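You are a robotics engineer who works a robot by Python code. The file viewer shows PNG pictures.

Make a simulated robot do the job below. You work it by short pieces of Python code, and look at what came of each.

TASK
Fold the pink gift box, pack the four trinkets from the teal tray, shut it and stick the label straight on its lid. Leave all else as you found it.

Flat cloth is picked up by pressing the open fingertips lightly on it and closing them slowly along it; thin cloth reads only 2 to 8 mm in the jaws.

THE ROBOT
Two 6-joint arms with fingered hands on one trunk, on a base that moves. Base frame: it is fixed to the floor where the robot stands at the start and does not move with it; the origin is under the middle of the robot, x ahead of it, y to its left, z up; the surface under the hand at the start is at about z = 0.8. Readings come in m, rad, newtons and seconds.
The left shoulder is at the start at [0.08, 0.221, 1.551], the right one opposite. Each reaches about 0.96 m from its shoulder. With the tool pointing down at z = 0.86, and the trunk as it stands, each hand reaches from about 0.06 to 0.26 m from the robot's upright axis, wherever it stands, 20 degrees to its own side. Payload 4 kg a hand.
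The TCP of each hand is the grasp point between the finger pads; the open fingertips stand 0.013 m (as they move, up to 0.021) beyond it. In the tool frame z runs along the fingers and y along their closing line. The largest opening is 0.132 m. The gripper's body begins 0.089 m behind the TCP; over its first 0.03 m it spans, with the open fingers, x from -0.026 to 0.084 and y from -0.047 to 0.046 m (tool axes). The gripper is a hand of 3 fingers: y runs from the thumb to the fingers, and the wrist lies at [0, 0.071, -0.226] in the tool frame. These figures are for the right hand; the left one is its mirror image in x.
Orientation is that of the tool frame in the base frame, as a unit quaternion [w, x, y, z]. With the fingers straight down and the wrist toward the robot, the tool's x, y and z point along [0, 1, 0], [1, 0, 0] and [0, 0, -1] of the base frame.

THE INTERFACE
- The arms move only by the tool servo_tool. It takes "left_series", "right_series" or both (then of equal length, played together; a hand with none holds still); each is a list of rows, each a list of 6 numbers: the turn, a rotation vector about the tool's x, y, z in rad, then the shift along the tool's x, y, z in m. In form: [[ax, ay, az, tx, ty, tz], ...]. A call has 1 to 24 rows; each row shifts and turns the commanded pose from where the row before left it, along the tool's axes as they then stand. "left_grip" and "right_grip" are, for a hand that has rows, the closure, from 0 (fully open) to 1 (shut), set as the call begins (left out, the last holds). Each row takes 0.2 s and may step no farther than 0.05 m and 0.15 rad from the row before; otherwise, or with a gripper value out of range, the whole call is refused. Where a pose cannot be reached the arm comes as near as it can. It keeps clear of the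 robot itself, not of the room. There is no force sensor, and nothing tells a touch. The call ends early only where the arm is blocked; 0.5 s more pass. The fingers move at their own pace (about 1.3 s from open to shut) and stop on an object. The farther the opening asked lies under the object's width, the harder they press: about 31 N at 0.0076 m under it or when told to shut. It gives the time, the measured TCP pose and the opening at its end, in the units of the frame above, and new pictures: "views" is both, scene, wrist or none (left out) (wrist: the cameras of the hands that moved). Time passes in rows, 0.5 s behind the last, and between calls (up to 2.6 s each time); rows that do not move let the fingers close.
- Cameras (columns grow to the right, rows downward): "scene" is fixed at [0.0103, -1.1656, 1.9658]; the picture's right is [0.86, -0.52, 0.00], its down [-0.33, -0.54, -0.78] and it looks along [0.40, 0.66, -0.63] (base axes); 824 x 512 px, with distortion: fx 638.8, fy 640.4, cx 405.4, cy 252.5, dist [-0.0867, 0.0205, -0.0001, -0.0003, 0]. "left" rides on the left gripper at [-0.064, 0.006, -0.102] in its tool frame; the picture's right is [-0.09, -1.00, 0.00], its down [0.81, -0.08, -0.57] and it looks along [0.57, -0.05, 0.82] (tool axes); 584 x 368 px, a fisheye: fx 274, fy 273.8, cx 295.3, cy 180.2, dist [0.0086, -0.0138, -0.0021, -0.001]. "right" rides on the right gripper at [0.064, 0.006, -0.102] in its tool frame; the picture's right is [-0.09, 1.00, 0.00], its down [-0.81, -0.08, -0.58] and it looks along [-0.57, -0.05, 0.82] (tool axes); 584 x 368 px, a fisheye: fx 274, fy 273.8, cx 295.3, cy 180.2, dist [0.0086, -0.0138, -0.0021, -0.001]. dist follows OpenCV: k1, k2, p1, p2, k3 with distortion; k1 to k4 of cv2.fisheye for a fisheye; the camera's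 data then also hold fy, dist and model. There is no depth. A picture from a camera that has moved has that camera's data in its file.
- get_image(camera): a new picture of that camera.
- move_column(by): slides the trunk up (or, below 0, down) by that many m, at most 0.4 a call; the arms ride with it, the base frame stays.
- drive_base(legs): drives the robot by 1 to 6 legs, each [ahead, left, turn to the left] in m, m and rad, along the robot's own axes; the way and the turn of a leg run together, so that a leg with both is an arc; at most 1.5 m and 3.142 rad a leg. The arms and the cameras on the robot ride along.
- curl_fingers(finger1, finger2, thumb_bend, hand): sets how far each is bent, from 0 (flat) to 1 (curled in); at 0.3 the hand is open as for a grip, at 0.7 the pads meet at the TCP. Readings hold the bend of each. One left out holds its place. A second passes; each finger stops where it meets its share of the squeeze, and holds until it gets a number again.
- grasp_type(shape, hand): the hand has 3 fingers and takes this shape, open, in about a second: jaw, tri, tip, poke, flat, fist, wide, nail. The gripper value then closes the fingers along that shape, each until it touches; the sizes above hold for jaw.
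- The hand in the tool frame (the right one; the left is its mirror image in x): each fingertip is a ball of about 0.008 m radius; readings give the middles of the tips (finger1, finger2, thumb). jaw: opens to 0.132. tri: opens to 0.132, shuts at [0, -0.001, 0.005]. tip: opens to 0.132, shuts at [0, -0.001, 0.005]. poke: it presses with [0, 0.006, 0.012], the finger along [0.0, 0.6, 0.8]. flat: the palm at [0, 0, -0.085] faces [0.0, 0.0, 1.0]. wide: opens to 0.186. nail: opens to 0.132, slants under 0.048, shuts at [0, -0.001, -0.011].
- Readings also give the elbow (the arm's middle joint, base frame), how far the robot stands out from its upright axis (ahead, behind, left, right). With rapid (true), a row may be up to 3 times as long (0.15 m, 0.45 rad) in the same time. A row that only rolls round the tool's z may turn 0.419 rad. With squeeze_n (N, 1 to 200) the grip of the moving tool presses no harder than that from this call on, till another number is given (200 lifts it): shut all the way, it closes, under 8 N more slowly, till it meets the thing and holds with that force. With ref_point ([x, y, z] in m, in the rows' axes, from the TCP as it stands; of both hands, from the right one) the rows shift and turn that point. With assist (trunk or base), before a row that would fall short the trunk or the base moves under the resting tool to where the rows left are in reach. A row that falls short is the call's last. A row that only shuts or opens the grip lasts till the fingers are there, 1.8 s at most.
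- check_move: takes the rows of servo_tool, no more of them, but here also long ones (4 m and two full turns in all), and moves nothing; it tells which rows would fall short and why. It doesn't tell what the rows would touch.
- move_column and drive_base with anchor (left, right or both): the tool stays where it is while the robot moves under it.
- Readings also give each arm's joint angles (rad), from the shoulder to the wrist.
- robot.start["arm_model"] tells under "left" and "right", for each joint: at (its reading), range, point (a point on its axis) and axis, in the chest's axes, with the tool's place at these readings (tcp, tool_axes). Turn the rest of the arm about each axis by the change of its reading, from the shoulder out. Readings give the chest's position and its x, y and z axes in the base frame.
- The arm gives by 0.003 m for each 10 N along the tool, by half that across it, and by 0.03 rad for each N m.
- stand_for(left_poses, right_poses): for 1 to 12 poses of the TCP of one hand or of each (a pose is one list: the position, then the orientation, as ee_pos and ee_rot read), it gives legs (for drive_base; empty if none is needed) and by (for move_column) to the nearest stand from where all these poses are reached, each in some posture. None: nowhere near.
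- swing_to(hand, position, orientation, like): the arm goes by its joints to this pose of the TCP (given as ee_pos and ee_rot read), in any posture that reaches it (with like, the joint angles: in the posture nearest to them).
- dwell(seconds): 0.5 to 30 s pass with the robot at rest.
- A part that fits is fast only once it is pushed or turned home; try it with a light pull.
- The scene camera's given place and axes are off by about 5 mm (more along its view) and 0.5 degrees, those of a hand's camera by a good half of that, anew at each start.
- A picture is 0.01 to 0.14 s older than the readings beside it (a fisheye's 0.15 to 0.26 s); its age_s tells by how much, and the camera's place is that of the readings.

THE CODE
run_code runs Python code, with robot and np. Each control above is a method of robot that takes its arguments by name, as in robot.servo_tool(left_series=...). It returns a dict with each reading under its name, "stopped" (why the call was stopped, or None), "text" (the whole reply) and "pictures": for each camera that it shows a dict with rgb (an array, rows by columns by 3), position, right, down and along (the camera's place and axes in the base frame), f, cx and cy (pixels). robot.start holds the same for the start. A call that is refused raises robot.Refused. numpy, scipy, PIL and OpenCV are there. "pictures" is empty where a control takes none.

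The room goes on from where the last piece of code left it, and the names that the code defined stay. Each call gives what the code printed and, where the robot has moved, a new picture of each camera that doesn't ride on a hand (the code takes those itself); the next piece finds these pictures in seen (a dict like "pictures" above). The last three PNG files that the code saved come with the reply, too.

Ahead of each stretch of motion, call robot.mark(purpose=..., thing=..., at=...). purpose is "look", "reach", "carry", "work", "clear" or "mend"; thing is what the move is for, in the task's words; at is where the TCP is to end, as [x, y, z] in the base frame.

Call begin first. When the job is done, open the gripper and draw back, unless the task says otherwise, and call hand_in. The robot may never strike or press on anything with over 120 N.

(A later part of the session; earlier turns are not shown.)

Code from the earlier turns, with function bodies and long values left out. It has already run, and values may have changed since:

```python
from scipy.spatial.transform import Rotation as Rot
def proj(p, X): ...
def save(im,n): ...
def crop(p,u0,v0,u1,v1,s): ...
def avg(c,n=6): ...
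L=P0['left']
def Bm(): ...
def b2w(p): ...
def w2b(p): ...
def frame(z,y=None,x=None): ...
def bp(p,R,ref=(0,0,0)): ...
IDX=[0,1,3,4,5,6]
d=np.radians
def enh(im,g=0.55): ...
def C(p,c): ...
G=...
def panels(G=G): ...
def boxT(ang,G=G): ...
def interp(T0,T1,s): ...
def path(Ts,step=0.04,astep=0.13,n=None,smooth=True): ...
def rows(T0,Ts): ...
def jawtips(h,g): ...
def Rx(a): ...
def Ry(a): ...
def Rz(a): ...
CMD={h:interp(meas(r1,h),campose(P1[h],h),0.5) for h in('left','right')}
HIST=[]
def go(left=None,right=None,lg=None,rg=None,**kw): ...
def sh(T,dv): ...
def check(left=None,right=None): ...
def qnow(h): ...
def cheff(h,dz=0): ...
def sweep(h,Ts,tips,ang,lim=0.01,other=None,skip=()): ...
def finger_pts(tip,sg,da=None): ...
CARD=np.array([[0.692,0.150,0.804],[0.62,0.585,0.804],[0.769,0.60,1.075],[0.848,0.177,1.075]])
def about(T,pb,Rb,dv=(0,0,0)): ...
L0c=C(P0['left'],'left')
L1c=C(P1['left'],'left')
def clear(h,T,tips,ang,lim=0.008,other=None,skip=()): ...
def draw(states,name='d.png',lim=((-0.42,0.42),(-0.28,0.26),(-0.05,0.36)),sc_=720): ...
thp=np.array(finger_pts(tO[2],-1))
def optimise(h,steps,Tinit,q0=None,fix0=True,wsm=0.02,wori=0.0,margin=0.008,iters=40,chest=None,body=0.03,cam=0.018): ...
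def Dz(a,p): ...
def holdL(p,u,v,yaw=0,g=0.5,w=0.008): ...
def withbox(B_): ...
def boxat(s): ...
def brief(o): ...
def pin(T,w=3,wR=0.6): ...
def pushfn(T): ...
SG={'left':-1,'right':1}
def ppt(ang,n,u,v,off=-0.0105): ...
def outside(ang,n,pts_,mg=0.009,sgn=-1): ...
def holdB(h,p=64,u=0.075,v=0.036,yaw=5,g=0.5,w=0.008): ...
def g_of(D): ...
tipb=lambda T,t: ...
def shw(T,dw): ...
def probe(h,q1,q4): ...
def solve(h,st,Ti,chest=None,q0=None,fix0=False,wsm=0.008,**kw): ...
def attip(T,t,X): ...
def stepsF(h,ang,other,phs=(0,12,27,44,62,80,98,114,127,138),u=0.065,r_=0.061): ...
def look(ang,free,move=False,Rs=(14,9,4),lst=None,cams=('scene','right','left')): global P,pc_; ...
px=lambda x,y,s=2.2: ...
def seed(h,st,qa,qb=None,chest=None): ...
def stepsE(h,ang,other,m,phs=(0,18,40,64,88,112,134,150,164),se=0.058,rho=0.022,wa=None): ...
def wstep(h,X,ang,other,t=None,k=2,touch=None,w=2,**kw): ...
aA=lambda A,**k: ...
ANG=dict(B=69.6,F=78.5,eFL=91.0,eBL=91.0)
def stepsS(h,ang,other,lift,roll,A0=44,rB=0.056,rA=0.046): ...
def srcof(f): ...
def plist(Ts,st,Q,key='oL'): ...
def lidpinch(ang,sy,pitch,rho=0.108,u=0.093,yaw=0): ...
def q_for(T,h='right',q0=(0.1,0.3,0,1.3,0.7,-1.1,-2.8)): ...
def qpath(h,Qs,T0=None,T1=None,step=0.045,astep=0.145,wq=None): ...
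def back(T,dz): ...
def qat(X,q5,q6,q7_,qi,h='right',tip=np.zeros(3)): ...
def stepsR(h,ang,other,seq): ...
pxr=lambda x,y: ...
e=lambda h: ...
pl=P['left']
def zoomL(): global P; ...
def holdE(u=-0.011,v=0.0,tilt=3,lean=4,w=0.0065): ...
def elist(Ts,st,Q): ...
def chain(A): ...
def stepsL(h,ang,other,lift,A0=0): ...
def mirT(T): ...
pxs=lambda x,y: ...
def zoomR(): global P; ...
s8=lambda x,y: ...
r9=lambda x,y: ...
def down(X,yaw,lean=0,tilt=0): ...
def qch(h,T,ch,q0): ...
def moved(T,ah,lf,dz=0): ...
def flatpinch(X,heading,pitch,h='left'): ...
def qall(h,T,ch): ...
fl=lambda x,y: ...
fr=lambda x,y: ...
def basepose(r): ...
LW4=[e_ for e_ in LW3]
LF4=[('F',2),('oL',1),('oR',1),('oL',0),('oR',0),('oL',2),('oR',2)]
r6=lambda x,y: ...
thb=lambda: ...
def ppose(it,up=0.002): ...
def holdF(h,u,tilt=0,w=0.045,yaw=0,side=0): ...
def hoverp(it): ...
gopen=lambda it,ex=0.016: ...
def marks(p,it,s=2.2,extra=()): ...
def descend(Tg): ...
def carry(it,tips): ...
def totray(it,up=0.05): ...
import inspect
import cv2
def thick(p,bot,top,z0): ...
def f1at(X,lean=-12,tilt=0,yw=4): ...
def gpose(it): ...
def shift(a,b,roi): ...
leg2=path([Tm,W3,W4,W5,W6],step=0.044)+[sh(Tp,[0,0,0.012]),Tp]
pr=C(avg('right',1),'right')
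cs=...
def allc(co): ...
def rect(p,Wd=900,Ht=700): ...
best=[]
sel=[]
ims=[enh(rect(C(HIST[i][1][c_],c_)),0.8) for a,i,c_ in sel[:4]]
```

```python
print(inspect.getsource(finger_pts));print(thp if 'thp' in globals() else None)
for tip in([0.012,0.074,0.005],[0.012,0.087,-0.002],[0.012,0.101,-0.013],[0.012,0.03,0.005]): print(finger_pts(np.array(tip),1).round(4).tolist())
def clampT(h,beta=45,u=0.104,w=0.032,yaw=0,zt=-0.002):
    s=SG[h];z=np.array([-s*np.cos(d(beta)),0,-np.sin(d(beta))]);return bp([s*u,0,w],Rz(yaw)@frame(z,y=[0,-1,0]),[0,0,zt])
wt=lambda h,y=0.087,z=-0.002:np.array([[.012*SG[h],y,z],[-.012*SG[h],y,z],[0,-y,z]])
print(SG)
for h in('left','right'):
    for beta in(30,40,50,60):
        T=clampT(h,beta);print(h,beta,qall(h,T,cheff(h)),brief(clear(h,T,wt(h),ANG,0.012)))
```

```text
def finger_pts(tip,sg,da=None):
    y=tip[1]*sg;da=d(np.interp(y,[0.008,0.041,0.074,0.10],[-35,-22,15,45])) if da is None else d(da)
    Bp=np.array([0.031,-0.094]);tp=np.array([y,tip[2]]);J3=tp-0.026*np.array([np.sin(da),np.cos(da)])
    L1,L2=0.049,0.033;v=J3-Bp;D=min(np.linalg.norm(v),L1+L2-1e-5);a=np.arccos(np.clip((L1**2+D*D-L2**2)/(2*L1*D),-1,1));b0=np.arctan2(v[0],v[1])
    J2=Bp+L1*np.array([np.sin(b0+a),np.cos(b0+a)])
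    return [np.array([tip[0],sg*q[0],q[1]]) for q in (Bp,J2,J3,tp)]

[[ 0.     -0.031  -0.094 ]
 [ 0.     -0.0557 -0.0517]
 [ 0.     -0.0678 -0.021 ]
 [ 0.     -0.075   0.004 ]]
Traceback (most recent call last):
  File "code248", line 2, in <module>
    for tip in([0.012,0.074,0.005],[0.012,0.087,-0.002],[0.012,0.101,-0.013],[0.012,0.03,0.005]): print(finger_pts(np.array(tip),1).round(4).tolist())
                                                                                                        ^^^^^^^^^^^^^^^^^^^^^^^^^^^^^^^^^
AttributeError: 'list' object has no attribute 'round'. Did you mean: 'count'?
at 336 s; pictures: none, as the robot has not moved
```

```python
for tip in([0.012,0.074,0.005],[0.012,0.087,-0.002],[0.012,0.101,-0.013],[0.012,0.03,0.005]): print(np.array(finger_pts(np.array(tip),1))[:,1:].round(4).tolist())
def clampT(h,beta=45,u=0.104,w=0.032,yaw=0,zt=-0.002):
    s=SG[h];z=np.array([-s*np.cos(d(beta)),0,-np.sin(d(beta))]);return bp([s*u,0,w],Rz(yaw)@frame(z,y=[0,-1,0]),[0,0,zt])
wt=lambda h,y=0.087,z=-0.002:np.array([[.012*SG[h],y,z],[-.012*SG[h],y,z],[0,-y,z]])
print(SG)
for h in('left','right'):
    for beta in(20,30,40,50,60):
        T=clampT(h,beta);print(h,beta,qall(h,T,cheff(h)),brief(clear(h,T,wt(h),ANG,0.012)))
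# side wrench on the tuck
def wrench(beta,roll,X,up='f',h='right'):
    s=SG[h];z=np.array([-s*np.cos(d(beta)),0,-np.sin(d(beta))]);y=np.array([-s*np.sin(d(beta)),0,np.cos(d(beta))])*(1 if up=='f' else -1)
    return bp(X,Rx(roll)@frame(z,y=y),[0,0,0.005])
for up in 'ft':
    for beta in(0,20,40):
        for roll in(-15,10,35):
            print(up,beta,roll,qall('right',wrench(beta,roll,[0.08,0.07,0.245],up),cheff('right')))
```

```text
[[0.031, -0.094], [0.0532, -0.0503], [0.0673, -0.0201], [0.074, 0.005]]
[[0.031, -0.094], [0.0596, -0.0542], [0.074, -0.0245], [0.087, -0.002]]
[[0.031, -0.094], [0.0664, -0.0601], [0.0826, -0.0314], [0.101, -0.013]]
[[0.031, -0.094], [0.0518, -0.0497], [0.0415, -0.0183], [0.03, 0.005]]
{'left': -1, 'right': 1}
left 20 [[0.29, 0.23, 0.87, 1.5, -1.11, 2.5], [0.29, 0.23, 0.87, -1.64, 1.11, -0.64]] F:f2_2=-9@None B:th_2=-6@None eFL:f2_2=-8@None eBL:th_2=-6@None oL:f2_2=-8@None iL:f2_2=-4@None table:cam=-12@None
left 30 [[0.25, 0.15, 1.1, 1.31, -1.02, 2.63], [0.25, 0.15, 1.1, -1.83, 1.02, -0.51]] F:f2_2=-9@None B:th_2=-6@None eFL:f2_2=-7@None eBL:th_2=-6@None oL:th_2=-8@None sL:f2_1=7@None iL:f2_2=-5@None table:cam=11@None
left 40 [[0.19, 0.09, 1.27, 1.09, -0.96, 2.74], [0.2, 0.09, 1.27, -2.05, 0.96, -0.4]] F:f2_2=-9@None B:th_2=-6@None eFL:f2_2=-8@None eBL:th_2=-6@None oL:f2_1=-10@None sL:f2_1=1@None iL:f2_2=-8@None
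left 50 [[0.13, 0.05, 1.4, 0.86, -0.91, 2.87], [0.13, 0.05, 1.4, -2.28, 0.91, -0.28]] F:f2_2=-9@None B:th_2=-8@None eFL:f2_1=-10@None eBL:th_2=-8@None oL:f2_1=-9@None sL:f2_1=-7@None iL:f2_1=-10@None wL:th_1=11@None
left 60 [[0.05, 0.03, 1.5, 0.62, -0.88, 3.0], [0.05, 0.03, 1.5, -2.52, 0.88, -0.14]] F:f2_2=-9@None B:th_2=-9@None lid:th_1=11@None eFL:f2_1=-8@None eBL:th_2=-8@None oL:th_1=-9@None sL:f2_1=-9@None iL:f2_1=-9@None wL:th_1=6@None
right 20 [[0.19, 0.09, 1.06, 1.55, -0.93, 2.58], [0.19, 0.09, 1.06, -1.59, 0.93, -0.56]] F:f2_2=-9@None B:th_2=-6@None eFR:f2_2=-8@None eBR:th_2=-6@None oR:f2_2=-8@None iR:f2_2=-4@None table:cam=-12@None
right 30 [[0.14, 0.03, 1.24, 1.3, -0.84, 2.73], [0.14, 0.03, 1.24, -1.84, 0.84, -0.41]] F:f2_2=-9@None B:th_2=-6@None eFR:f2_2=-7@None eBR:th_2=-6@None oR:th_2=-8@None sR:f2_1=7@None iR:f2_2=-5@None table:cam=11@None
right 40 [[0.08, -0.0, 1.38, 1.03, -0.79, 2.91], [0.08, -0.0, 1.38, -2.11, 0.79, -0.24]] F:f2_2=-9@None B:th_2=-6@None eFR:f2_2=-8@None eBR:th_2=-6@None oR:f2_1=-10@None sR:f2_1=1@None iR:f2_2=-8@None
right 50 [[0.01, -0.02, 1.49, 0.74, -0.76, 3.09], [0.01, -0.02, 1.49, -2.41, 0.76, -0.05]] F:f2_2=-9@None B:th_2=-8@None eFR:f2_1=-10@None eBR:th_2=-8@None oR:f2_1=-9@None sR:f2_1=-7@None iR:f2_1=-10@None wR:th_1=11@None
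right 60 [[-0.08, -0.03, 1.56, 0.44, -0.78, -3.01], [-0.08, -0.03, 1.56, -2.7, 0.78, 0.13]] F:f2_2=-9@None B:th_2=-9@None lid:th_1=11@None eFR:f2_1=-8@None eBR:th_2=-8@None oR:th_1=-9@None sR:f2_1=-9@None iR:f2_1=-9@None wR:th_1=6@None
f 0 -15 [[0.14, 0.4, 1.25, 0.9, -1.86, -1.36], [0.14, 0.4, 1.25, -2.25, 1.86, 1.78]]
f 0 10 [[0.15, 0.31, 1.39, 0.89, -1.61, -1.67], [0.15, 0.31, 1.39, -2.26, 1.61, 1.48]]
f 0 35 [[0.15, 0.23, 1.46, 0.96, -1.35, -2.01], [0.15, 0.23, 1.46, -2.18, 1.35, 1.13]]
f 20 -15 [[0.07, 0.47, 1.36, 0.58, -2.02, -1.31], [0.07, 0.47, 1.36, -2.56, 2.02, 1.83]]
f 20 10 [[0.07, 0.3, 1.62, 0.54, -1.73, -1.5], [0.07, 0.3, 1.62, -2.61, 1.73, 1.64]]
f 20 35 [[0.07, 0.13, 1.77, 0.55, -1.35, -1.73], [0.07, 0.13, 1.77, -2.59, 1.35, 1.41]]
f 40 -15 [[-0.04, 0.55, 1.39, 0.24, -2.17, -1.34]]
f 40 10 [[-0.06, 0.33, 1.75, 0.16, -1.89, -1.41], [-0.06, 0.33, 1.75, -2.98, 1.88, 1.73]]
f 40 35 [[-0.08, 0.09, 1.96, 0.1, -1.44, -1.47], [-0.08, 0.09, 1.96, -3.04, 1.44, 1.67]]
t 0 -15 [[0.15, 0.39, 0.86, 2.24, -1.68, 1.58], [0.15, 0.39, 0.86, -0.9, 1.68, -1.56]]
t 0 10 [[0.14, 0.53, 0.61, -0.98, 2.01, -2.0], [0.14, 0.53, 0.61, 2.16, -2.01, 1.14]]
t 0 35 [[0.14, 0.81, 0.11, 1.78, -2.3, 0.42], [0.14, 0.71, 0.32, 1.88, -2.27, 0.56], [0.14, 0.81, 0.11, -1.36, 2.3, -2.72]]
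t 20 -15 [[0.16, 0.38, 1.12, 1.91, -1.61, 1.79], [0.16, 0.38, 1.12, -1.24, 1.61, -1.35]]
t 20 10 [[0.16, 0.36, 1.15, 1.91, -1.76, 1.39], [0.16, 0.36, 1.15, -1.23, 1.76, -1.75]]
t 20 35 [[0.17, 0.34, 1.16, 1.85, -1.9, 0.96], [0.17, 0.34, 1.16, -1.29, 1.9, -2.18]]
t 40 -15 [[0.12, 0.42, 1.29, 1.58, -1.64, 1.97], [0.12, 0.42, 1.29, -1.56, 1.64, -1.17]]
t 40 10 [[0.13, 0.3, 1.47, 1.59, -1.65, 1.6], [0.13, 0.3, 1.47, -1.55, 1.65, -1.54]]
t 40 35 [[0.14, 0.2, 1.57, 1.59, -1.65, 1.16], [0.14, 0.2, 1.57, -1.55, 1.65, -1.99]]
at 336 s; pictures: none, as the robot has not moved
```

```python
for h in('left','right'):
    s=SG[h]
    for u in(0.055,0.03,-0.03,-0.045):
        for tilt,side in((0,0),(12,0),(-12,0),(0,-10*s),(0,10*s)):
            T=holdF(h,s*u,tilt,side=side);q,er=qch(h,T,cheff(h),[-0.42,-0.15,1.84,-0.25,-1.02,-2.72])
            print(h,s*u,tilt,side,q.round(2),'wrist',w2b((T@[0,0.071,-0.226,1])[:3]).round(3),brief(clear(h,T,jawtips(h,0.98),ANG,0.01)))
```

```text
left -0.055 0 0 [-0.44 -0.14  1.82 -0.29 -1.03 -2.69] wrist [-0.055 -0.153  0.276] F:th_tip=1@None
left -0.055 12 0 [-0.5  -0.25  1.86 -0.49 -0.8  -2.5 ] wrist [-0.055 -0.199  0.256] F:th_tip=1@None
left -0.055 -12 0 [-0.39 -0.02  1.72 -0.16 -1.23 -2.79] wrist [-0.055 -0.103  0.286] F:th_tip=1@None
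left -0.055 0 10 [-0.54 -0.1   1.77 -0.49 -1.12 -2.62] wrist [-0.015 -0.153  0.272] F:th_tip=1@None
left -0.055 0 -10 [-0.32 -0.18  1.84 -0.05 -0.94 -2.8 ] wrist [-0.095 -0.153  0.272] F:th_tip=1@None
left -0.03 0 0 [-0.5  -0.12  1.79 -0.33 -1.05 -2.61] wrist [-0.03  -0.153  0.276] F:th_tip=1@None
left -0.03 12 0 [-0.57 -0.22  1.83 -0.55 -0.85 -2.41] wrist [-0.03  -0.199  0.256] F:th_tip=1@None
left -0.03 -12 0 [-0.45  0.    1.7  -0.19 -1.24 -2.72] wrist [-0.03  -0.103  0.286] F:th_tip=1@None
left -0.03 0 10 [-0.6  -0.06  1.73 -0.52 -1.15 -2.56] wrist [ 0.01  -0.153  0.272] F:th_tip=1@None
left -0.03 0 -10 [-0.39 -0.16  1.82 -0.11 -0.95 -2.7 ] wrist [-0.07  -0.153  0.272] F:th_tip=1@None
left 0.03 0 0 [-0.65 -0.04  1.71 -0.42 -1.1  -2.46] wrist [ 0.03  -0.153  0.276] F:th_tip=1@None
left 0.03 12 0 [-0.73 -0.13  1.75 -0.66 -0.94 -2.25] wrist [ 0.03  -0.199  0.256] F:th_tip=1@None
left 0.03 -12 0 [-0.58  0.08  1.61 -0.25 -1.26 -2.58] wrist [ 0.03  -0.103  0.286] F:th_tip=1@None
left 0.03 0 10 [-0.74  0.03  1.63 -0.58 -1.21 -2.44] wrist [ 0.07  -0.153  0.272] F:th_tip=1@None
left 0.03 0 -10 [-0.56 -0.09  1.76 -0.24 -0.98 -2.51] wrist [-0.01  -0.153  0.272] F:th_tip=1@None
left 0.045 0 0 [-0.68 -0.01  1.69 -0.44 -1.11 -2.42] wrist [ 0.045 -0.153  0.276] F:th_tip=1@None
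left 0.045 12 0 [-0.76 -0.11  1.73 -0.68 -0.96 -2.22] wrist [ 0.045 -0.199  0.256] F:th_tip=1@None
left 0.045 -12 0 [-0.61  0.1   1.59 -0.27 -1.27 -2.55] wrist [ 0.045 -0.103  0.286] F:th_tip=1@None
left 0.045 0 10 [-0.76  0.05  1.6  -0.59 -1.22 -2.41] wrist [ 0.085 -0.153  0.272] F:th_tip=1@None
left 0.045 0 -10 [-0.59 -0.07  1.74 -0.26 -0.99 -2.47] wrist [ 0.005 -0.153  0.272] F:th_tip=1@None
right 0.055 0 0 [-0.58 -0.08  1.76 -0.43 -1.13 -2.43] wrist [ 0.055 -0.153  0.276] F:th_tip=1@None
right 0.055 12 0 [-0.67 -0.18  1.79 -0.68 -0.98 -2.22] wrist [ 0.055 -0.199  0.256] F:th_tip=1@None
right 0.055 -12 0 [-0.51  0.03  1.67 -0.26 -1.29 -2.56] wrist [ 0.055 -0.103  0.286] F:th_tip=1@None
right 0.055 0 -10 [-0.67 -0.01  1.68 -0.58 -1.24 -2.41] wrist [ 0.015 -0.153  0.272] F:th_tip=1@None
right 0.055 0 10 [-0.49 -0.14  1.81 -0.26 -1.   -2.48] wrist [ 0.095 -0.153  0.272] F:th_tip=1@None
right 0.03 0 0 [-0.64 -0.04  1.72 -0.46 -1.15 -2.37] wrist [ 0.03  -0.153  0.276] F:th_tip=1@None
right 0.03 12 0 [-0.73 -0.13  1.75 -0.71 -1.01 -2.17] wrist [ 0.03  -0.199  0.256] F:th_tip=1@None
right 0.03 -12 0 [-0.56  0.06  1.63 -0.28 -1.29 -2.51] wrist [ 0.03  -0.103  0.286] F:th_tip=1@None
right 0.03 0 -10 [-0.72  0.03  1.63 -0.6  -1.27 -2.37] wrist [-0.01  -0.153  0.272] F:th_tip=1@None
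right 0.03 0 10 [-0.55 -0.1   1.77 -0.3  -1.01 -2.4 ] wrist [ 0.07  -0.153  0.272] F:th_tip=1@None
right -0.03 0 0 [-0.75  0.07  1.59 -0.52 -1.19 -2.26] wrist [-0.03  -0.153  0.276] F:th_tip=1@None
right -0.03 12 0 [-0.84 -0.01  1.63 -0.76 -1.09 -2.07] wrist [-0.03  -0.199  0.256] F:th_tip=1@None
right -0.03 -12 0 [-0.67  0.17  1.5  -0.33 -1.3  -2.39] wrist [-0.03  -0.103  0.286] F:th_tip=1@None
right -0.03 0 -10 [-0.82  0.15  1.48 -0.64 -1.3  -2.27] wrist [-0.07  -0.153  0.272] F:th_tip=1@None
right -0.03 0 10 [-0.68 -0.01  1.67 -0.39 -1.05 -2.26] wrist [ 0.01  -0.153  0.272] F:th_tip=1@None
right -0.045 0 0 [-0.78  0.1   1.56 -0.53 -1.2  -2.23] wrist [-0.045 -0.153  0.276] F:th_tip=1@None
right -0.045 12 0 [-0.87  0.02  1.59 -0.77 -1.1  -2.05] wrist [-0.045 -0.199  0.256] F:th_tip=1@None
right -0.045 -12 0 [-0.7   0.19  1.46 -0.34 -1.3  -2.36] wrist [-0.045 -0.103  0.286] F:th_tip=1@None
right -0.045 0 -10 [-0.84  0.18  1.44 -0.65 -1.31 -2.25] wrist [-0.085 -0.153  0.272] F:th_tip=1@None
right -0.045 0 10 [-0.71  0.02  1.64 -0.41 -1.06 -2.23] wrist [-0.005 -0.153  0.272] F:th_tip=1@None
at 336 s; pictures: none, as the robot has not moved
```

```python
def wr2(beta,roll,yaw,X,tp):
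    z=np.array([-np.cos(d(beta)),0,-np.sin(d(beta))]);y=np.array([-np.sin(d(beta)),0,np.cos(d(beta))])
    return bp(X,Rz(-yaw)@Rx(roll)@frame(z,y=y),tp)
from scipy.optimize import brentq
for D in(0.065,0.085,0.11):
    tp=jawtips('right',g_of(D))
    for beta in(-10,0,15,30):
        for yaw in(0,10):
            X=ppt(ANG,'tuck',0.088-0.03*np.sin(d(beta))*(beta>0),0.3+0.048)
            f=lambda r:w2b((wr2(beta,r,yaw,X,tp[0])@np.r_[tp[2],1])[:3])[1]-(0.0773-0.008)
            rr=brentq(f,-60,20);T=wr2(beta,rr,yaw,X,tp[0])
            o=[qch('right',T,cheff('right',dz),[0.14,0.4,1.25,0.9,-1.86,-1.36])[0].round(2) for dz in(0,0.11)]
            print(D,beta,yaw,round(rr),tipb(T,tp[2]).round(3),o[0],o[1],brief(clear('right',T,tp,ANG,0.004)))
```

```text
0.065 -10 0 -27 [0.078 0.069 0.208] [ 0.16  0.46  1.02  1.06 -1.85 -1.29] [ 0.16  0.72  0.21  0.99 -1.53 -1.75] lid:th_tip=0@None tuck:f1_2=2@None wR:palm=-2@None
0.065 -10 10 -29 [0.074 0.069 0.209] [ 0.17  0.32  1.22  1.11 -1.75 -1.12] [ 0.17  0.47  0.64  1.07 -1.55 -1.5 ] lid:th_tip=0@None tuck:f1_2=1@None
0.065 0 0 -27 [0.089 0.069 0.207] [ 0.15  0.5   1.06  0.9  -1.94 -1.28] [ 0.15  0.77  0.21  0.82 -1.55 -1.72] lid:th_2=0@None tuck:f1_2=3@None wR:th_0=1@None
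0.065 0 10 -27 [0.086 0.069 0.207] [ 0.16  0.37  1.26  0.95 -1.85 -1.11] [ 0.16  0.47  0.78  0.9  -1.61 -1.42] lid:th_tip=0@None tuck:f1_2=2@None
0.065 15 0 -28 [0.098 0.069 0.21 ] [ 0.1   0.58  1.08  0.68 -2.06 -1.26] [ 0.1   0.7   0.53  0.59 -1.72 -1.53] lid:th_2=0@None tuck:f1_tip=2@None wR:th_1=0@None
0.065 15 10 -25 [0.095 0.069 0.209] [ 0.12  0.44  1.3   0.73 -1.99 -1.1 ] [ 0.12  0.48  0.91  0.66 -1.72 -1.33] lid:th_tip=0@None tuck:f1_2=2@None wR:th_2=2@None
0.065 30 0 -31 [0.106 0.069 0.217] [ 0.03  0.68  1.01  0.44 -2.18 -1.29] [ 0.03  0.8   0.47  0.37 -1.79 -1.47] lid:th_tip=0@None tuck:f1_tip=2@None wR:th_2=-1@None
0.065 30 10 -25 [0.104 0.069 0.215] [ 0.05  0.54  1.29  0.5  -2.14 -1.11] [ 0.05  0.54  0.95  0.44 -1.85 -1.27] lid:th_2=0@None tuck:f1_tip=2@None wR:th_2=0@None
0.085 -10 0 -21 [0.074 0.069 0.188] [ 0.16  0.45  1.    1.04 -1.78 -1.41] [ 0.16  0.71  0.21  1.   -1.47 -1.85] lid:th_2=0@None tuck:f1_2=2@None wR:palm=-8@None
0.085 -10 10 -23 [0.071 0.069 0.189] [ 0.16  0.32  1.21  1.08 -1.69 -1.23] [ 0.16  0.48  0.59  1.08 -1.47 -1.62] lid:th_tip=0@None tuck:f1_2=0@None wR:palm=2@None
0.085 0 0 -20 [0.089 0.069 0.187] [ 0.15  0.48  1.07  0.88 -1.86 -1.37] [ 0.15  0.76  0.21  0.84 -1.48 -1.81] lid:th_2=0@None tuck:f1_2=2@None wR:th_0=-4@None
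0.085 0 10 -21 [0.086 0.069 0.187] [ 0.16  0.35  1.27  0.92 -1.78 -1.21] [ 0.16  0.45  0.78  0.89 -1.54 -1.51] lid:th_tip=0@None tuck:f1_2=1@None
0.085 15 0 -21 [0.103 0.069 0.19 ] [ 0.11  0.53  1.14  0.65 -1.99 -1.33] [ 0.11  0.62  0.65  0.59 -1.67 -1.57] lid:th_2=0@None tuck:f1_tip=2@None wR:th_0=-4@None
0.085 15 10 -19 [0.1   0.069 0.189] [ 0.12  0.4   1.35  0.69 -1.92 -1.17] [ 0.12  0.44  0.97  0.64 -1.65 -1.39] lid:th_2=0@None tuck:f1_2=2@None wR:th_2=0@None
0.085 30 0 -24 [0.116 0.069 0.199] [ 0.04  0.62  1.13  0.42 -2.12 -1.33] [ 0.04  0.66  0.73  0.36 -1.79 -1.48] tuck:f1_tip=2@None wR:th_1=-3@None
0.085 30 10 -18 [0.114 0.069 0.197] [ 0.05  0.48  1.38  0.46 -2.07 -1.17] [ 0.05  0.47  1.07  0.41 -1.78 -1.31] lid:th_tip=2@None tuck:f1_2=2@None wR:th_2=0@None
0.11 -10 0 -16 [0.07  0.069 0.163] [ 0.15  0.45  0.96  1.03 -1.72 -1.51] [ 0.15  0.69  0.21  1.01 -1.4  -1.93] lid:th_2=-1@None tuck:f1_2=1@None wR:palm=-10@None
0.11 -10 10 -18 [0.066 0.069 0.164] [ 0.16  0.31  1.18  1.07 -1.63 -1.33] [ 0.16  0.52  0.49  1.09 -1.4  -1.76] lid:th_tip=0@None tuck:f1_2=-1@None wR:palm=-3@None
0.11 0 0 -16 [0.089 0.069 0.162] [ 0.15  0.46  1.06  0.87 -1.8  -1.46] [ 0.15  0.74  0.21  0.85 -1.41 -1.88] lid:th_2=-1@None tuck:f1_2=2@None wR:th_0=-6@None
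0.11 0 10 -16 [0.086 0.069 0.162] [ 0.16  0.33  1.26  0.9  -1.71 -1.29] [ 0.16  0.45  0.75  0.9  -1.46 -1.6 ] lid:th_2=0@None tuck:f1_2=0@None wR:th_2=3@None
0.11 15 0 -16 [0.11  0.069 0.166] [ 0.11  0.5   1.17  0.64 -1.92 -1.39] [ 0.11  0.59  0.69  0.59 -1.6  -1.62] lid:th_tip=0@None tuck:f1_2=2@None wR:th_0=-8@None
0.11 15 10 -14 [0.107 0.069 0.165] [ 0.12  0.37  1.37  0.66 -1.85 -1.24] [ 0.12  0.41  0.99  0.63 -1.57 -1.45] lid:th_tip=0@None tuck:f1_2=0@None wR:th_2=0@None
0.11 30 0 -18 [0.129 0.069 0.177] [ 0.05  0.57  1.21  0.4  -2.06 -1.38] [ 0.05  0.6   0.83  0.35 -1.74 -1.51] tuck:f1_tip=2@None wR:th_1=-8@None
0.11 30 10 -13 [0.126 0.069 0.176] [ 0.06  0.43  1.44  0.42 -2.   -1.22] [ 0.06  0.42  1.13  0.38 -1.71 -1.34] tuck:f1_2=1@None wR:th_2=-1@None
at 336 s; pictures: none, as the robot has not moved
```

```python
def stepsW(h,ang,other,phs=(0,20,42,66,90,114,136,150,162),se=0.056,rho=0.068,tp=None,off=None):
    s=SG[h];t=jawtips(h,0) if tp is None else tp;st=[];n='w'+h[0].upper()
    for i,ph in enumerate(phs):
        a=dict(ang);a[n]=ph;o=(0,0) if off is None else off[i]
        X=ppt(a,n,s*(G['al']+se+o[0]),0.1515+rho+o[1])
        st.append(dict(tips=t,ang=a,other=other,goals=[(t[2],X,2)],fn=outside(a,n,thp[2:3],0.0115),touch={('','tuck'):0.015,('','lid'):0.012,('th_tip','lid'):0.006,('th_tip',n):-0.001,('th_2',n):-0.001,('th_1',n):0.002}))
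    return st
AT=dict(ANG,tuck=45)
res={}
for u,tilt,side in((0.035,8,-15),(-0.035,8,-10)):
    oth=('left',holdF('left',u,tilt,side=side),jawtips('left',0.98))
    st=stepsW('right',AT,oth)
    Ti=seed('right',st,[0.15,0.45,1.2,0.7,-1.6,-2.68],[0.1,0.3,1.2,1.1,-1.4,-2.5])
    Ts,Q=solve('right',st,Ti,q0=np.array([0.15,0.45,0,1.2,0.7,-1.6,-2.68]));res[u]=(Ts,Q,st,oth)
    for T,q in zip(Ts,Q): print(np.array(q).round(2),'z',(Bm().T@T[:3,2]).round(2),'y',(Bm().T@T[:3,1]).round(2))
Ts,Q,st,oth=res[0.035]
draw([(st[i]['ang'],[('right',Ts[i],st[i]['tips']),oth]) for i in(0,4,8)],lim=((-0.25,0.45),(-0.28,0.26),(-0.05,0.42)))
```

```text
cost 0.00000 goal err 0.0000 q end [ 0.12  0.22  1.4   0.98 -1.46 -2.43] margin 0.30 max turn 0.06
    wR:th_2=2@0
[ 0.25  0.3   1.43  0.77 -1.57 -2.52] z [-0.88 -0.3  -0.37] y [-0.03 -0.75  0.66]
[ 0.26  0.29  1.44  0.79 -1.63 -2.52] z [-0.88 -0.34 -0.34] y [ 0.01 -0.72  0.69]
[ 0.26  0.27  1.44  0.81 -1.68 -2.52] z [-0.87 -0.39 -0.3 ] y [ 0.06 -0.69  0.72]
[ 0.25  0.26  1.44  0.85 -1.7  -2.51] z [-0.87 -0.43 -0.25] y [ 0.12 -0.67  0.74]
[ 0.22  0.24  1.43  0.89 -1.69 -2.5 ] z [-0.87 -0.45 -0.2 ] y [ 0.16 -0.65  0.74]
[ 0.18  0.23  1.42  0.93 -1.64 -2.48] z [-0.88 -0.44 -0.17] y [ 0.19 -0.65  0.74]
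[ 0.15  0.23  1.41  0.95 -1.57 -2.46] z [-0.9  -0.41 -0.15] y [ 0.18 -0.67  0.72]
[ 0.13  0.22  1.4   0.97 -1.52 -2.44] z [-0.92 -0.37 -0.13] y [ 0.17 -0.68  0.71]
[ 0.12  0.22  1.4   0.98 -1.46 -2.43] z [-0.93 -0.33 -0.13] y [ 0.15 -0.69  0.71]
cost 0.00000 goal err 0.0000 q end [ 0.12  0.22  1.4   0.98 -1.46 -2.43] margin 0.30 max turn 0.06
    wR:th_2=2@0
[ 0.25  0.3   1.43  0.77 -1.57 -2.52] z [-0.88 -0.3  -0.37] y [-0.03 -0.75  0.66]
[ 0.26  0.29  1.44  0.79 -1.63 -2.52] z [-0.88 -0.34 -0.34] y [ 0.01 -0.72  0.69]
[ 0.26  0.27  1.44  0.81 -1.68 -2.52] z [-0.87 -0.39 -0.3 ] y [ 0.06 -0.69  0.72]
[ 0.25  0.26  1.44  0.85 -1.7  -2.51] z [-0.87 -0.43 -0.25] y [ 0.12 -0.67  0.74]
[ 0.22  0.24  1.43  0.89 -1.69 -2.5 ] z [-0.87 -0.45 -0.2 ] y [ 0.16 -0.65  0.74]
[ 0.18  0.23  1.42  0.93 -1.64 -2.48] z [-0.88 -0.44 -0.17] y [ 0.19 -0.65  0.74]
[ 0.15  0.23  1.41  0.95 -1.57 -2.46] z [-0.9  -0.41 -0.15] y [ 0.18 -0.67  0.72]
[ 0.13  0.22  1.4   0.97 -1.52 -2.44] z [-0.92 -0.37 -0.13] y [ 0.17 -0.68  0.71]
[ 0.12  0.22  1.4   0.98 -1.46 -2.43] z [-0.93 -0.33 -0.13] y [ 0.15 -0.69  0.71]
at 336 s; pictures: d.png
```

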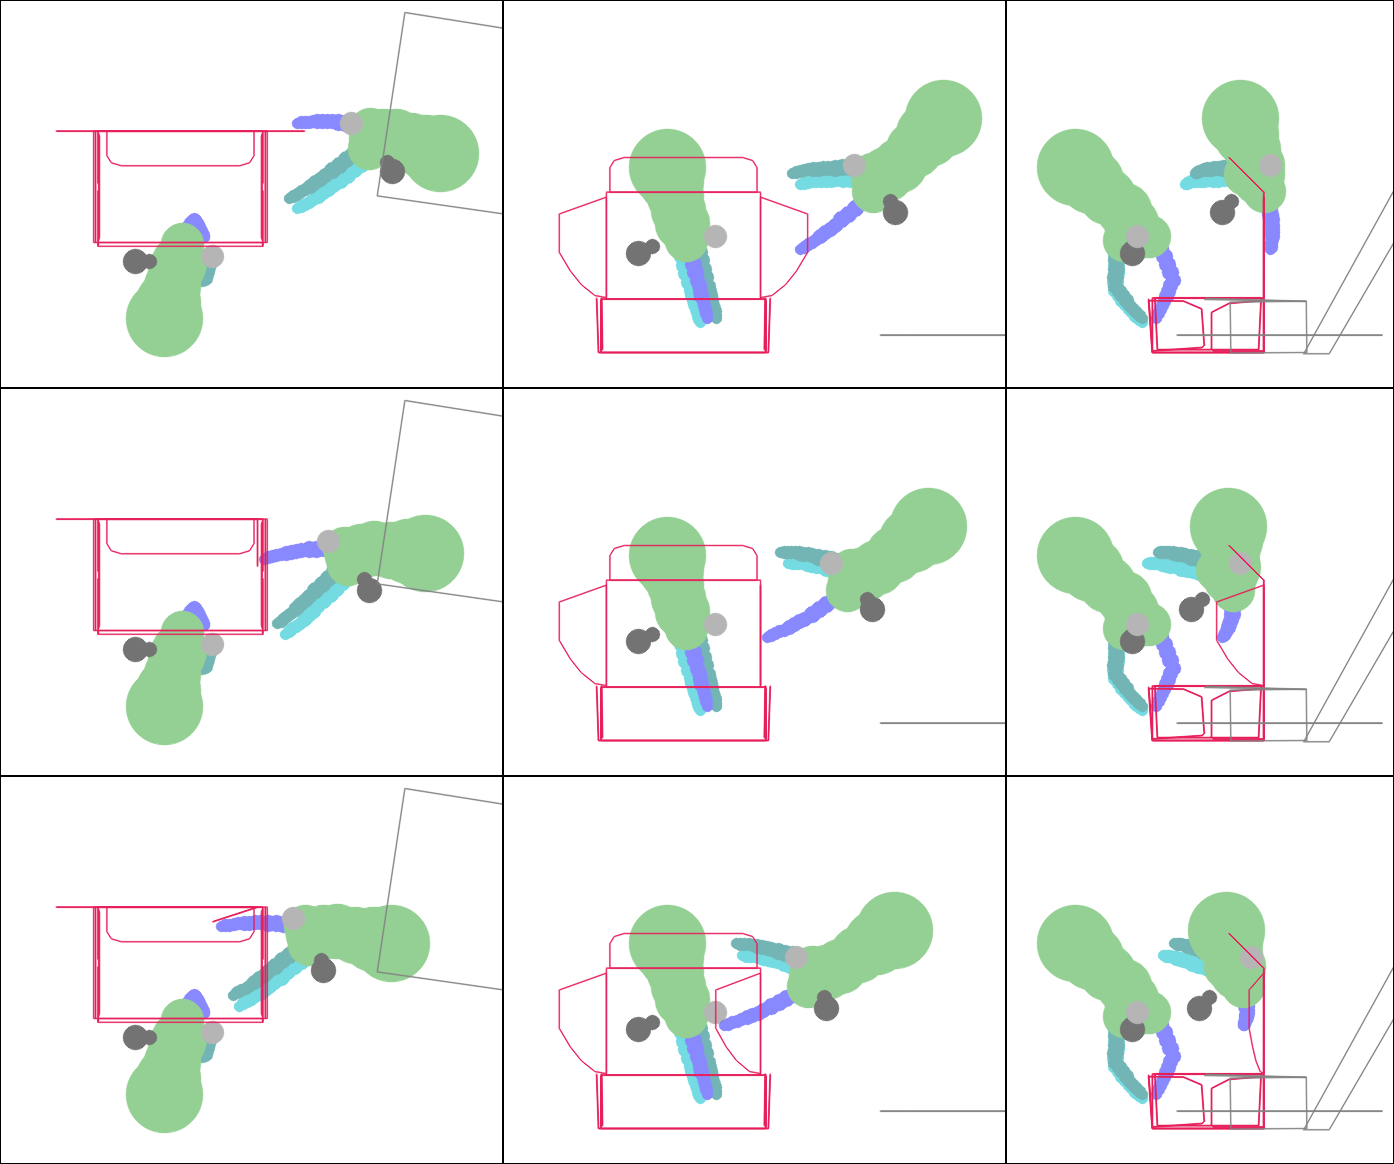

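```python
def rollplan(mk,n,angs,X0,tip,off=-0.0105,iters=3):
    """mk(i,Xbox)->pose; the ball centre rolls without slip on panel n; X0=(u,v) flat coords"""
    uv=[np.array(X0,float)]*len(angs)
    for it_ in range(iters):
        Ts=[mk(i,ppt(a,n,*uv[i],off)) for i,a in enumerate(angs)];Rr_=[boxT(a)[1][n][:3,:3].T@Bm().T@T[:3,:3] for a,T in zip(angs,Ts)];new=[uv[0]]
        for i in range(1,len(angs)):
            w=Rot.from_matrix(Rr_[i]@Rr_[i-1].T).as_rotvec();new.append(new[-1]+(0.008*np.cross(w,[0,0,np.sign(off+0.001)]))[:2])
        uv=new
    return [mk(i,ppt(a,n,*uv[i],off)) for i,a in enumerate(angs)],np.array(uv)
tpT=jawtips('right',g_of(0.075));taus=[0,8,17,27,38,50,62,75,88];gapT=[0,-.5,-1,-1,-1,0,3,8,13]
def planT(A0,beta=10,yaw=14,u=0.088,s0=0.052):
    angs=[dict(A0,tuck=t) for t in taus]
    def mk(i,X,g=None):
        Tl=boxT(A0)[1]['lid'];g=gapT[i] if g is None else g
        f=lambda r:(tipb(wr2(beta,r,yaw,X,tpT[0]),tpT[2])-Tl[:3,3])@Tl[:3,2]-0.008-g/1000
        return wr2(beta,brentq(f,-60,50),yaw,X,tpT[0])
    Ts,uv=rollplan(mk,'tuck',angs,(u,0.3+s0),tpT[0])
    Tpre=mk(0,ppt(A0,'tuck',u,0.3+s0,-0.0155),4.5)
    return Ts,uv,angs,Tpre
TsT,uvT,angsT,TpreT=planT(ANG)
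q=np.array([0.16,0.35,1.27,0.92,-1.78,-1.21])
for T,a,uv in zip([sh(TpreT,[0.03,0,0.005]),TpreT]+TsT,[ANG]*2+angsT,[0,0]+list(uvT)):
    q,_=q_for(T,'right',q);print(a.get('tuck'),np.round(uv,4),tipb(T,tpT[2]).round(3),q.round(2),{k:v for k,v in clear('right',T,tpT,a,0.012).items()})
tpF=lambda h,D=0.0185:jawtips(h,g_of(D))
def footF(h,u,tilt=-3,side=0,w=0.008,dv=0):
    R=Ry(side)@Rx(tilt)@frame([0,0,-1],y=[0,-1,0]);return bp([u,-G['b']+0.008-0.0005+dv,w],R,tpF(h)[2])
TF=footF('left',0.026,-3,-3);print(q_for(TF,'left',[-0.6,0,1.6,-0.3,-1.1,-2.5]),clear('left',TF,tpF('left'),ANG,0.012),[tipb(TF,t).round(4) for t in tpF('left')])
draw([(angsT[i],[('right',TsT[i],tpT),('left',TF,tpF('left'))]) for i in(0,5,8)],lim=((-0.25,0.45),(-0.28,0.26),(-0.05,0.42)))
```

```text
None 0 [0.125 0.065 0.209] [ 0.2   0.4   1.32  0.83 -1.99 -1.04] {'wR:th_2': 6, 'wR:th_tip': 5}
None 0 [0.095 0.065 0.204] [ 0.15  0.39  1.32  0.84 -1.95 -1.01] {'lid:th_2': 6, 'lid:th_tip': 4, 'tuck:f1_2': 7, 'tuck:f1_tip': 7, 'wR:th_2': 7, 'wR:th_tip': 9}
0 [0.088 0.352] [0.098 0.069 0.202] [ 0.15  0.35  1.39  0.79 -1.88 -1.08] {'lid:th_2': 1, 'lid:th_tip': 0, 'tuck:f1_2': 1, 'tuck:f1_tip': 3, 'wR:th_1': 8, 'wR:th_2': 2, 'wR:th_tip': 4}
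8 [0.088  0.3517] [0.1   0.07  0.201] [ 0.15  0.31  1.47  0.76 -1.83 -1.14] {'lid:th_2': 0, 'lid:th_tip': -1, 'tuck:f1_2': 2, 'tuck:f1_tip': 3, 'wR:th_1': 7, 'wR:th_2': 0, 'wR:th_tip': 2}
17 [0.0879 0.3514] [0.102 0.07  0.2  ] [ 0.14  0.27  1.54  0.73 -1.76 -1.21] {'lid:th_2': 0, 'lid:th_tip': -1, 'tuck:f1_2': 2, 'tuck:f1_tip': 2, 'wR:th_1': 6, 'wR:th_2': 0, 'wR:th_tip': 1}
27 [0.0878 0.351 ] [0.104 0.07  0.199] [ 0.14  0.22  1.6   0.7  -1.69 -1.28] {'lid:th_2': 0, 'lid:th_tip': -1, 'tuck:f1_2': 2, 'tuck:f1_tip': 3, 'wR:th_1': 5, 'wR:th_2': 0, 'wR:th_tip': 0}
38 [0.0877 0.3504] [0.106 0.07  0.197] [ 0.14  0.17  1.66  0.67 -1.6  -1.35] {'lid:th_2': 1, 'lid:th_tip': -1, 'tuck:f1_2': 2, 'tuck:f1_tip': 2, 'wR:th_1': 4, 'wR:th_2': -1, 'wR:th_tip': -1}
50 [0.0876 0.3496] [0.108 0.069 0.193] [ 0.14  0.13  1.7   0.66 -1.51 -1.43] {'lid:th_2': 3, 'lid:th_tip': 0, 'tuck:f1_2': 3, 'tuck:f1_tip': 2, 'wR:th_1': 4, 'wR:th_2': 0, 'wR:th_tip': 0}
62 [0.0875 0.3483] [0.109 0.066 0.187] [ 0.14  0.1   1.71  0.65 -1.46 -1.47] {'lid:th_2': 5, 'lid:th_tip': 3, 'tuck:f1_2': 4, 'tuck:f1_tip': 2, 'wR:th_1': 7, 'wR:th_2': 3, 'wR:th_tip': 3}
75 [0.0875 0.3464] [0.108 0.061 0.177] [ 0.14  0.08  1.7   0.66 -1.44 -1.48] {'lid:th_2': 10, 'lid:th_tip': 8, 'tuck:f1_2': 4, 'tuck:f1_tip': 3, 'wR:th_2': 8, 'wR:th_tip': 8}
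88 [0.0876 0.3442] [0.108 0.056 0.165] [ 0.14  0.09  1.67  0.66 -1.46 -1.47] {'tuck:f1_2': 5, 'tuck:f1_tip': 3, 'tuck:f2_2': 11, 'tuck:f2_tip': 8}
(array([-0.5932, -0.0218,  1.5964, -0.3338, -1.0006, -2.4823]), np.float64(1.891042877844029e-11)) {'base:f1_2': 10, 'base:f1_tip': 5, 'base:f2_2': 11, 'base:f2_tip': 6, 'base:th_2': 4, 'base:th_tip': 0, 'F:f1_2': 5, 'F:f1_tip': 2, 'F:f2_2': 4, 'F:f2_tip': 2, 'F:th_2': 3, 'F:th_tip': 0, 'table:f1_2': 6, 'table:f1_tip': 1, 'table:f2_2': 7, 'table:f2_tip': 3, 'table:th_2': 6, 'table:th_tip': 2} [array([ 0.014 , -0.0883,  0.0073]), array([ 0.038 , -0.0883,  0.0086]), array([ 0.026 , -0.0698,  0.008 ])]
at 336 s; pictures: d.png
```

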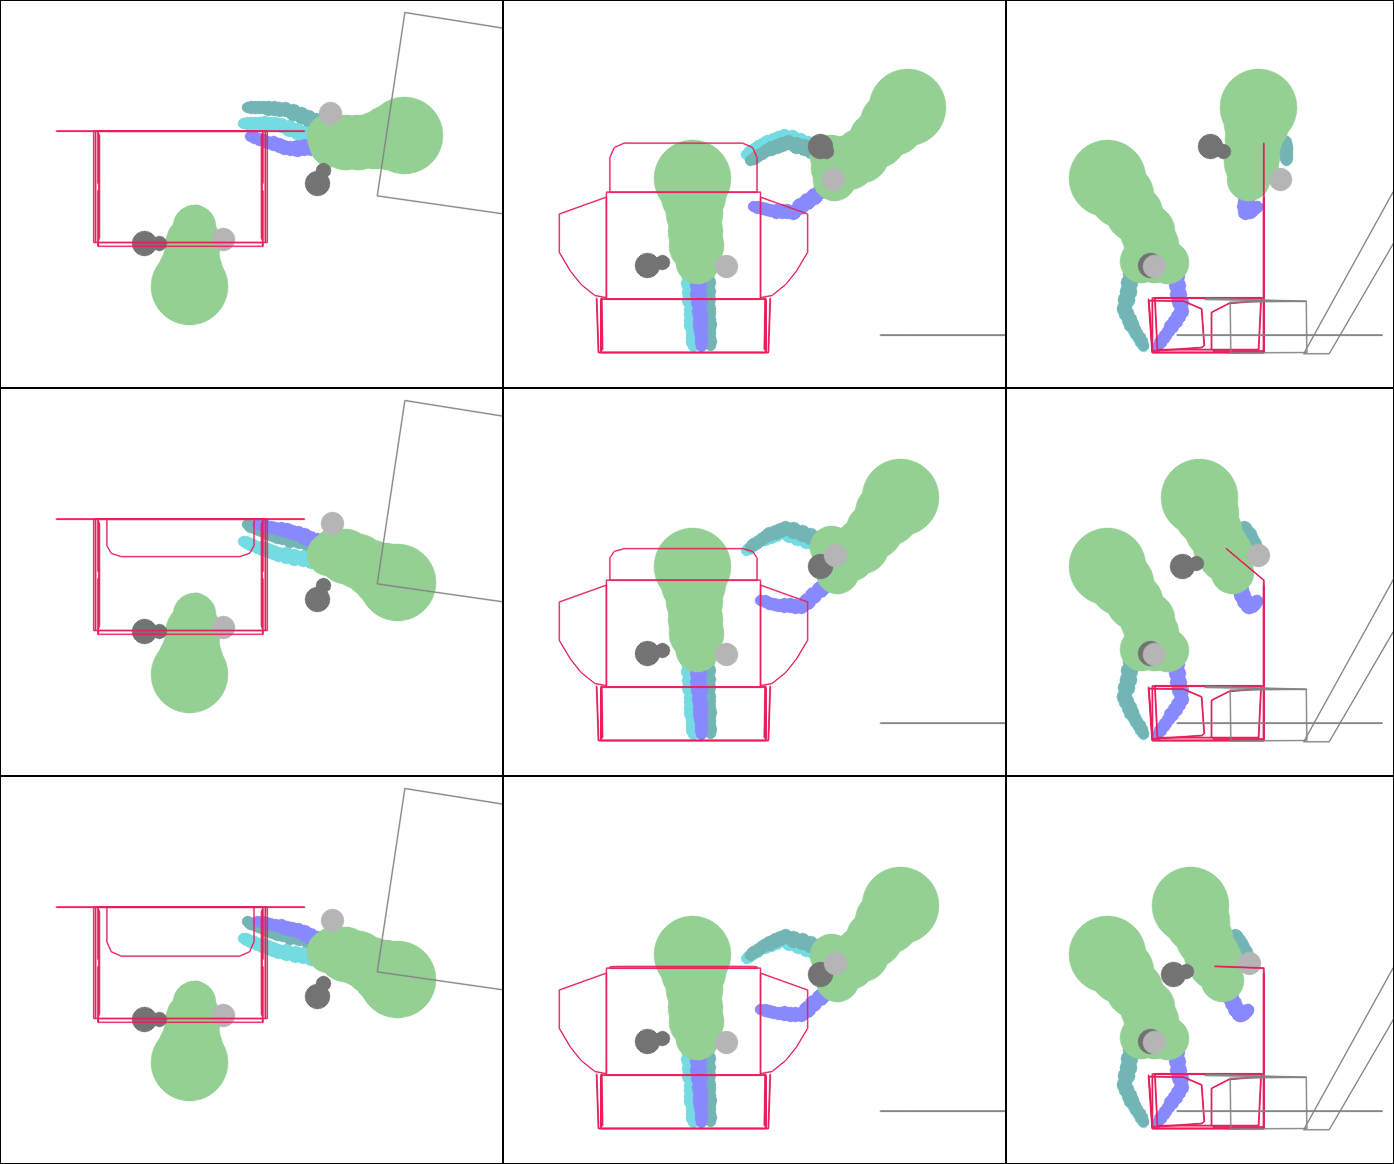

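```python
TsT,uvT,angsT,TpreT=planT(ANG,beta=3,yaw=14,u=0.084,s0=0.052)
q=np.array([0.16,0.35,1.27,0.92,-1.78,-1.21])
for T,a in zip([sh(TpreT,[0.03,0,0.0]),TpreT]+TsT,[ANG]*2+angsT):
    q,_=q_for(T,'right',q);print(a.get('tuck'),tipb(T,tpT[2]).round(3),q.round(2),{k:v for k,v in clear('right',T,tpT,a,0.009).items()})
sv={h:CMD[h].copy() for h in CMD}
T0=sh(CMD['right'],[0,0,-0.003]);Tw=sh(TpreT,[0.032,-0.002,0])
W1=about(T0,w2b(T0[:3,3]),Rx(10),[0.006,0.006,0.06]);W2=interp(W1,Tw,0.22);W2[:3,3]=b2w([0.05,-0.018,0.125]);W3=interp(W1,Tw,0.7);W3[:3,3]=b2w([0.125,0.02,0.205])
W4=interp(W1,Tw,0.95);W4[:3,3]=b2w(w2b(Tw[:3,3])+[0.012,-0.016,-0.002])
pR_=[T0,sh(T0,[0,0,0.003]),sh(T0,[0,0.001,0.02])];pR_+=path([pR_[-1],W1,W2,W3,W4,Tw],step=0.04,astep=0.13)
Tl=sh(TF,[0,-0.003,0.092]);L0=CMD['left'];Lm=interp(L0,Tl,0.6);Lm[:3,3]=b2w([-0.11,-0.085,0.135])
pL_=path([L0,Lm,Tl],n=len(pR_)-3);pL_=[L0]*3+pL_
gL=g_of(0.016+0.026);tl=jawtips('left',gL)
print(len(pR_),brief(sweep('right',pR_[2:],tpT,ANG,0.02,other=[('left',T,tl) for T in pL_[2:]])),'|',brief(sweep('left',pL_,tl,ANG,0.02)))
print([round(min([v for k,v in clear('right',a,tpT,ANG,0.3,('left',b,tl)).items() if k.startswith('hand')]+[300])) for a,b in zip(pR_,pL_)])
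q=np.array(qnow('right'))[IDX]
for T in pR_: q,_=q_for(T,'right',q);print(w2b(T[:3,3]).round(3),q.round(2))
check(left=pL_,right=pR_)
```

```text
None [0.112 0.065 0.204] [ 0.21  0.36  1.3   0.93 -1.91 -1.03] {'lid:th_tip': 5, 'wR:th_2': 6, 'wR:th_tip': 4}
None [0.082 0.065 0.204] [ 0.15  0.35  1.31  0.94 -1.87 -0.99] {'lid:th_2': 6, 'lid:th_tip': 4, 'tuck:f1_2': 7, 'tuck:f1_tip': 7}
0 [0.084 0.069 0.201] [ 0.15  0.32  1.37  0.9  -1.8  -1.08] {'lid:th_2': 1, 'lid:th_tip': 0, 'tuck:f1_2': 1, 'tuck:f1_tip': 2, 'wR:th_2': 7}
8 [0.086 0.07  0.2  ] [ 0.15  0.29  1.42  0.87 -1.75 -1.15] {'lid:th_2': 1, 'lid:th_tip': -1, 'tuck:f1_2': 1, 'tuck:f1_tip': 2, 'wR:th_1': 8, 'wR:th_2': 5}
17 [0.089 0.07  0.199] [ 0.15  0.25  1.48  0.84 -1.69 -1.23] {'lid:th_2': 0, 'lid:th_tip': -1, 'tuck:f1_2': 1, 'tuck:f1_tip': 3, 'wR:th_1': 6, 'wR:th_2': 4}
27 [0.091 0.07  0.197] [ 0.15  0.21  1.53  0.82 -1.62 -1.31] {'lid:th_2': 0, 'lid:th_tip': -1, 'tuck:f1_2': 2, 'tuck:f1_tip': 3, 'wR:th_1': 5, 'wR:th_2': 2}
38 [0.093 0.07  0.195] [ 0.15  0.17  1.58  0.8  -1.54 -1.39] {'lid:th_2': -1, 'lid:th_tip': -1, 'tuck:f1_2': 2, 'tuck:f1_tip': 2, 'wR:th_1': 4, 'wR:th_2': 1, 'wR:th_tip': 8}
50 [0.094 0.069 0.191] [ 0.15  0.14  1.61  0.79 -1.47 -1.47] {'lid:th_2': 0, 'lid:th_tip': 0, 'tuck:f1_2': 2, 'tuck:f1_tip': 3, 'wR:th_1': 4, 'wR:th_2': 1, 'wR:th_tip': 7}
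62 [0.095 0.066 0.184] [ 0.15  0.11  1.62  0.79 -1.42 -1.52] {'lid:th_2': 3, 'lid:th_tip': 3, 'tuck:f1_2': 3, 'tuck:f1_tip': 3, 'wR:th_1': 6, 'wR:th_2': 4, 'wR:th_tip': 8}
75 [0.095 0.061 0.174] [ 0.15  0.1   1.6   0.79 -1.41 -1.53] {'lid:th_2': 8, 'lid:th_tip': 8, 'tuck:f1_2': 4, 'tuck:f1_tip': 3, 'wR:th_2': 9}
88 [0.094 0.056 0.163] [ 0.15  0.1   1.57  0.8  -1.42 -1.52] {'tuck:f1_2': 4, 'tuck:f1_tip': 2, 'tuck:f2_tip': 7}
18 base:f1_tip=18@0 F:f1_1=18@0 table:f1_tip=20@0 tuck:f1_tip=12@15 lid:th_tip=8@15 wR:th_tip=6@15 | clear
[119, 117, 108, 76, 71, 93, 122, 149, 159, 155, 149, 143, 138, 133, 132, 129, 122, 111]
[-0.006 -0.038  0.012] [-0.68  0.39  1.04 -0.57 -1.85 -0.9 ]
[-0.006 -0.038  0.015] [-0.68  0.39  1.05 -0.57 -1.85 -0.91]
[-0.006 -0.037  0.032] [-0.67  0.38  1.12 -0.58 -1.9  -0.94]
[-0.002 -0.034  0.062] [-0.7   0.3   1.31 -0.66 -1.93 -0.93]
[ 0.007 -0.03   0.085] [-0.66  0.25  1.46 -0.63 -1.95 -0.96]
[ 0.025 -0.025  0.103] [-0.57  0.21  1.58 -0.53 -1.96 -1.01]
[ 0.044 -0.02   0.119] [-0.47  0.18  1.68 -0.42 -1.97 -1.06]
[ 0.059 -0.015  0.134] [-0.38  0.17  1.74 -0.3  -1.98 -1.09]
[ 0.074 -0.01   0.148] [-0.28  0.17  1.77 -0.18 -2.   -1.12]
[ 0.088 -0.005  0.161] [-0.18  0.17  1.79 -0.05 -2.01 -1.13]
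[ 0.101 -0.     0.173] [-0.09  0.17  1.79  0.08 -2.03 -1.14]
[0.112 0.006 0.185] [-0.01  0.18  1.77  0.22 -2.04 -1.14]
[0.121 0.012 0.196] [ 0.07  0.2   1.73  0.34 -2.04 -1.13]
[0.125 0.021 0.206] [ 0.12  0.22  1.68  0.47 -2.04 -1.11]
[0.128 0.031 0.216] [ 0.16  0.25  1.61  0.59 -2.03 -1.08]
[0.13  0.044 0.226] [ 0.2   0.27  1.53  0.71 -2.01 -1.06]
[0.132 0.06  0.233] [ 0.22  0.31  1.43  0.83 -1.98 -1.05]
[0.121 0.081 0.237] [ 0.21  0.36  1.3   0.93 -1.91 -1.04]
right hand would fall short: row 12 (row 12: joint 5 at its end (1 is at the shoulder); short by 0.01 m and 0.07 rad; another posture of the arm reaches the last pose; with assist the robot looks for a place from which the rows are in reach)
left fingertips at the last pose, as now bent (base frame): [[0.397, -0.236, 0.91], [0.399, -0.26, 0.912], [0.547, -0.236, 0.905]]
right fingertips at the last pose, as now bent (base frame): [[0.648, -0.316, 1.071], [0.668, -0.319, 1.058], [0.631, -0.317, 1.02]]
at 336 s; pictures: scene
```

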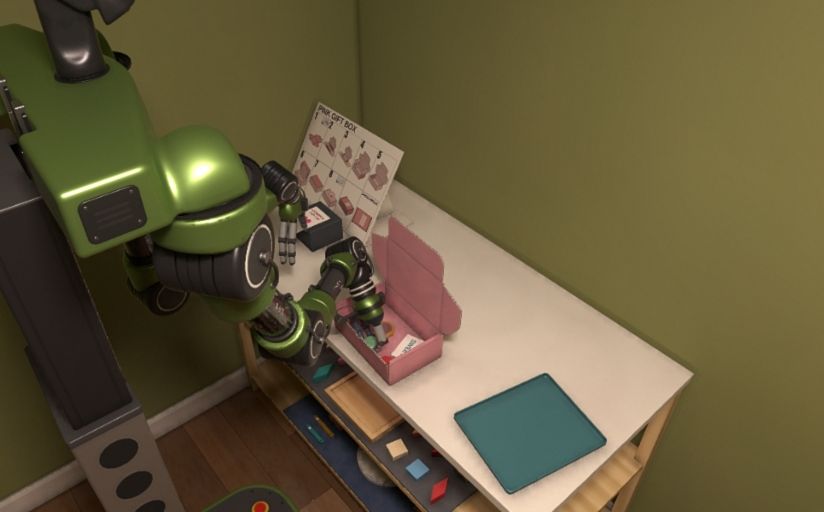

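```python
Tw=sh(TpreT,[0.036,-0.010,0]);qw,_=q_for(Tw,'right',[0.21,0.36,1.3,0.93,-1.91,-1.03])
Ta=about(T0,w2b(T0[:3,3]),Rx(4),[0.002,0.003,0.022]);qa,_=q_for(Ta,'right',[-0.68,0.39,1.04,-0.57,-1.85,-0.9])
Tb=about(T0,w2b(T0[:3,3]),Rx(14),[0.012,0.012,0.075]);qb,_=q_for(Tb,'right',qa);print(qa,qb,qw)
pR_=[T0,sh(T0,[0,0,0.004]),Ta]+qpath('right',[qa,qb,[-0.28,0.12,1.76,-0.15,-1.82,-1.12],[0.13,0.19,1.66,0.55,-1.86,-1.12],qw],T0=Ta,T1=Tw,step=0.04,astep=0.135)
pL_=[L0]*3+path([L0,Lm,Tl],n=len(pR_)-3)
print(len(pR_),brief(sweep('right',pR_[2:],tpT,ANG,0.02,other=[('left',T,tl) for T in pL_[2:]])))
print([round(min([v for k,v in clear('right',a,tpT,ANG,0.3,('left',b,tl)).items() if k.startswith('hand')]+[300])) for a,b in zip(pR_,pL_)])
for T in pR_: print(w2b(T[:3,3]).round(3),end=' ')
txt=robot.check_move(left_series=rows(CMD['left'],pL_),right_series=rows(CMD['right'],pR_))['text'];print(txt)
```

```text
[-0.6887  0.3417  1.177  -0.6158 -1.8837 -0.9063] [-0.7148  0.2475  1.441  -0.7391 -1.9305 -0.916 ] [ 0.224   0.3342  1.3341  0.9362 -1.9286 -1.0331]
18 base:f1_tip=19@0 F:f1_1=18@0 lid:f2_2=8@11 tuck:f2_tip=2@12 wR:f2_tip=11@11
[119, 117, 105, 74, 70, 92, 118, 144, 156, 149, 145, 141, 138, 135, 133, 132, 122, 107]
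[-0.006 -0.038  0.012] [-0.006 -0.038  0.016] [-0.004 -0.035  0.034] [ 0.003 -0.028  0.069] [ 0.012 -0.025  0.098] [ 0.025 -0.019  0.105] [ 0.038 -0.014  0.112] [ 0.051 -0.008  0.12 ] [ 0.062 -0.002  0.128] [0.072 0.005 0.135] [0.083 0.013 0.145] [0.094 0.022 0.159] [0.105 0.031 0.175] [0.114 0.039 0.194] [0.117 0.046 0.214] [0.121 0.054 0.225] [0.125 0.064 0.232] [0.125 0.073 0.237] every row is in reach
left fingertips at the last pose, as now bent (base frame): [[0.397, -0.236, 0.91], [0.399, -0.26, 0.912], [0.547, -0.236, 0.905]]
right fingertips at the last pose, as now bent (base frame): [[0.64, -0.32, 1.071], [0.66, -0.324, 1.058], [0.624, -0.321, 1.02]]
at 336 s; pictures: scene
```

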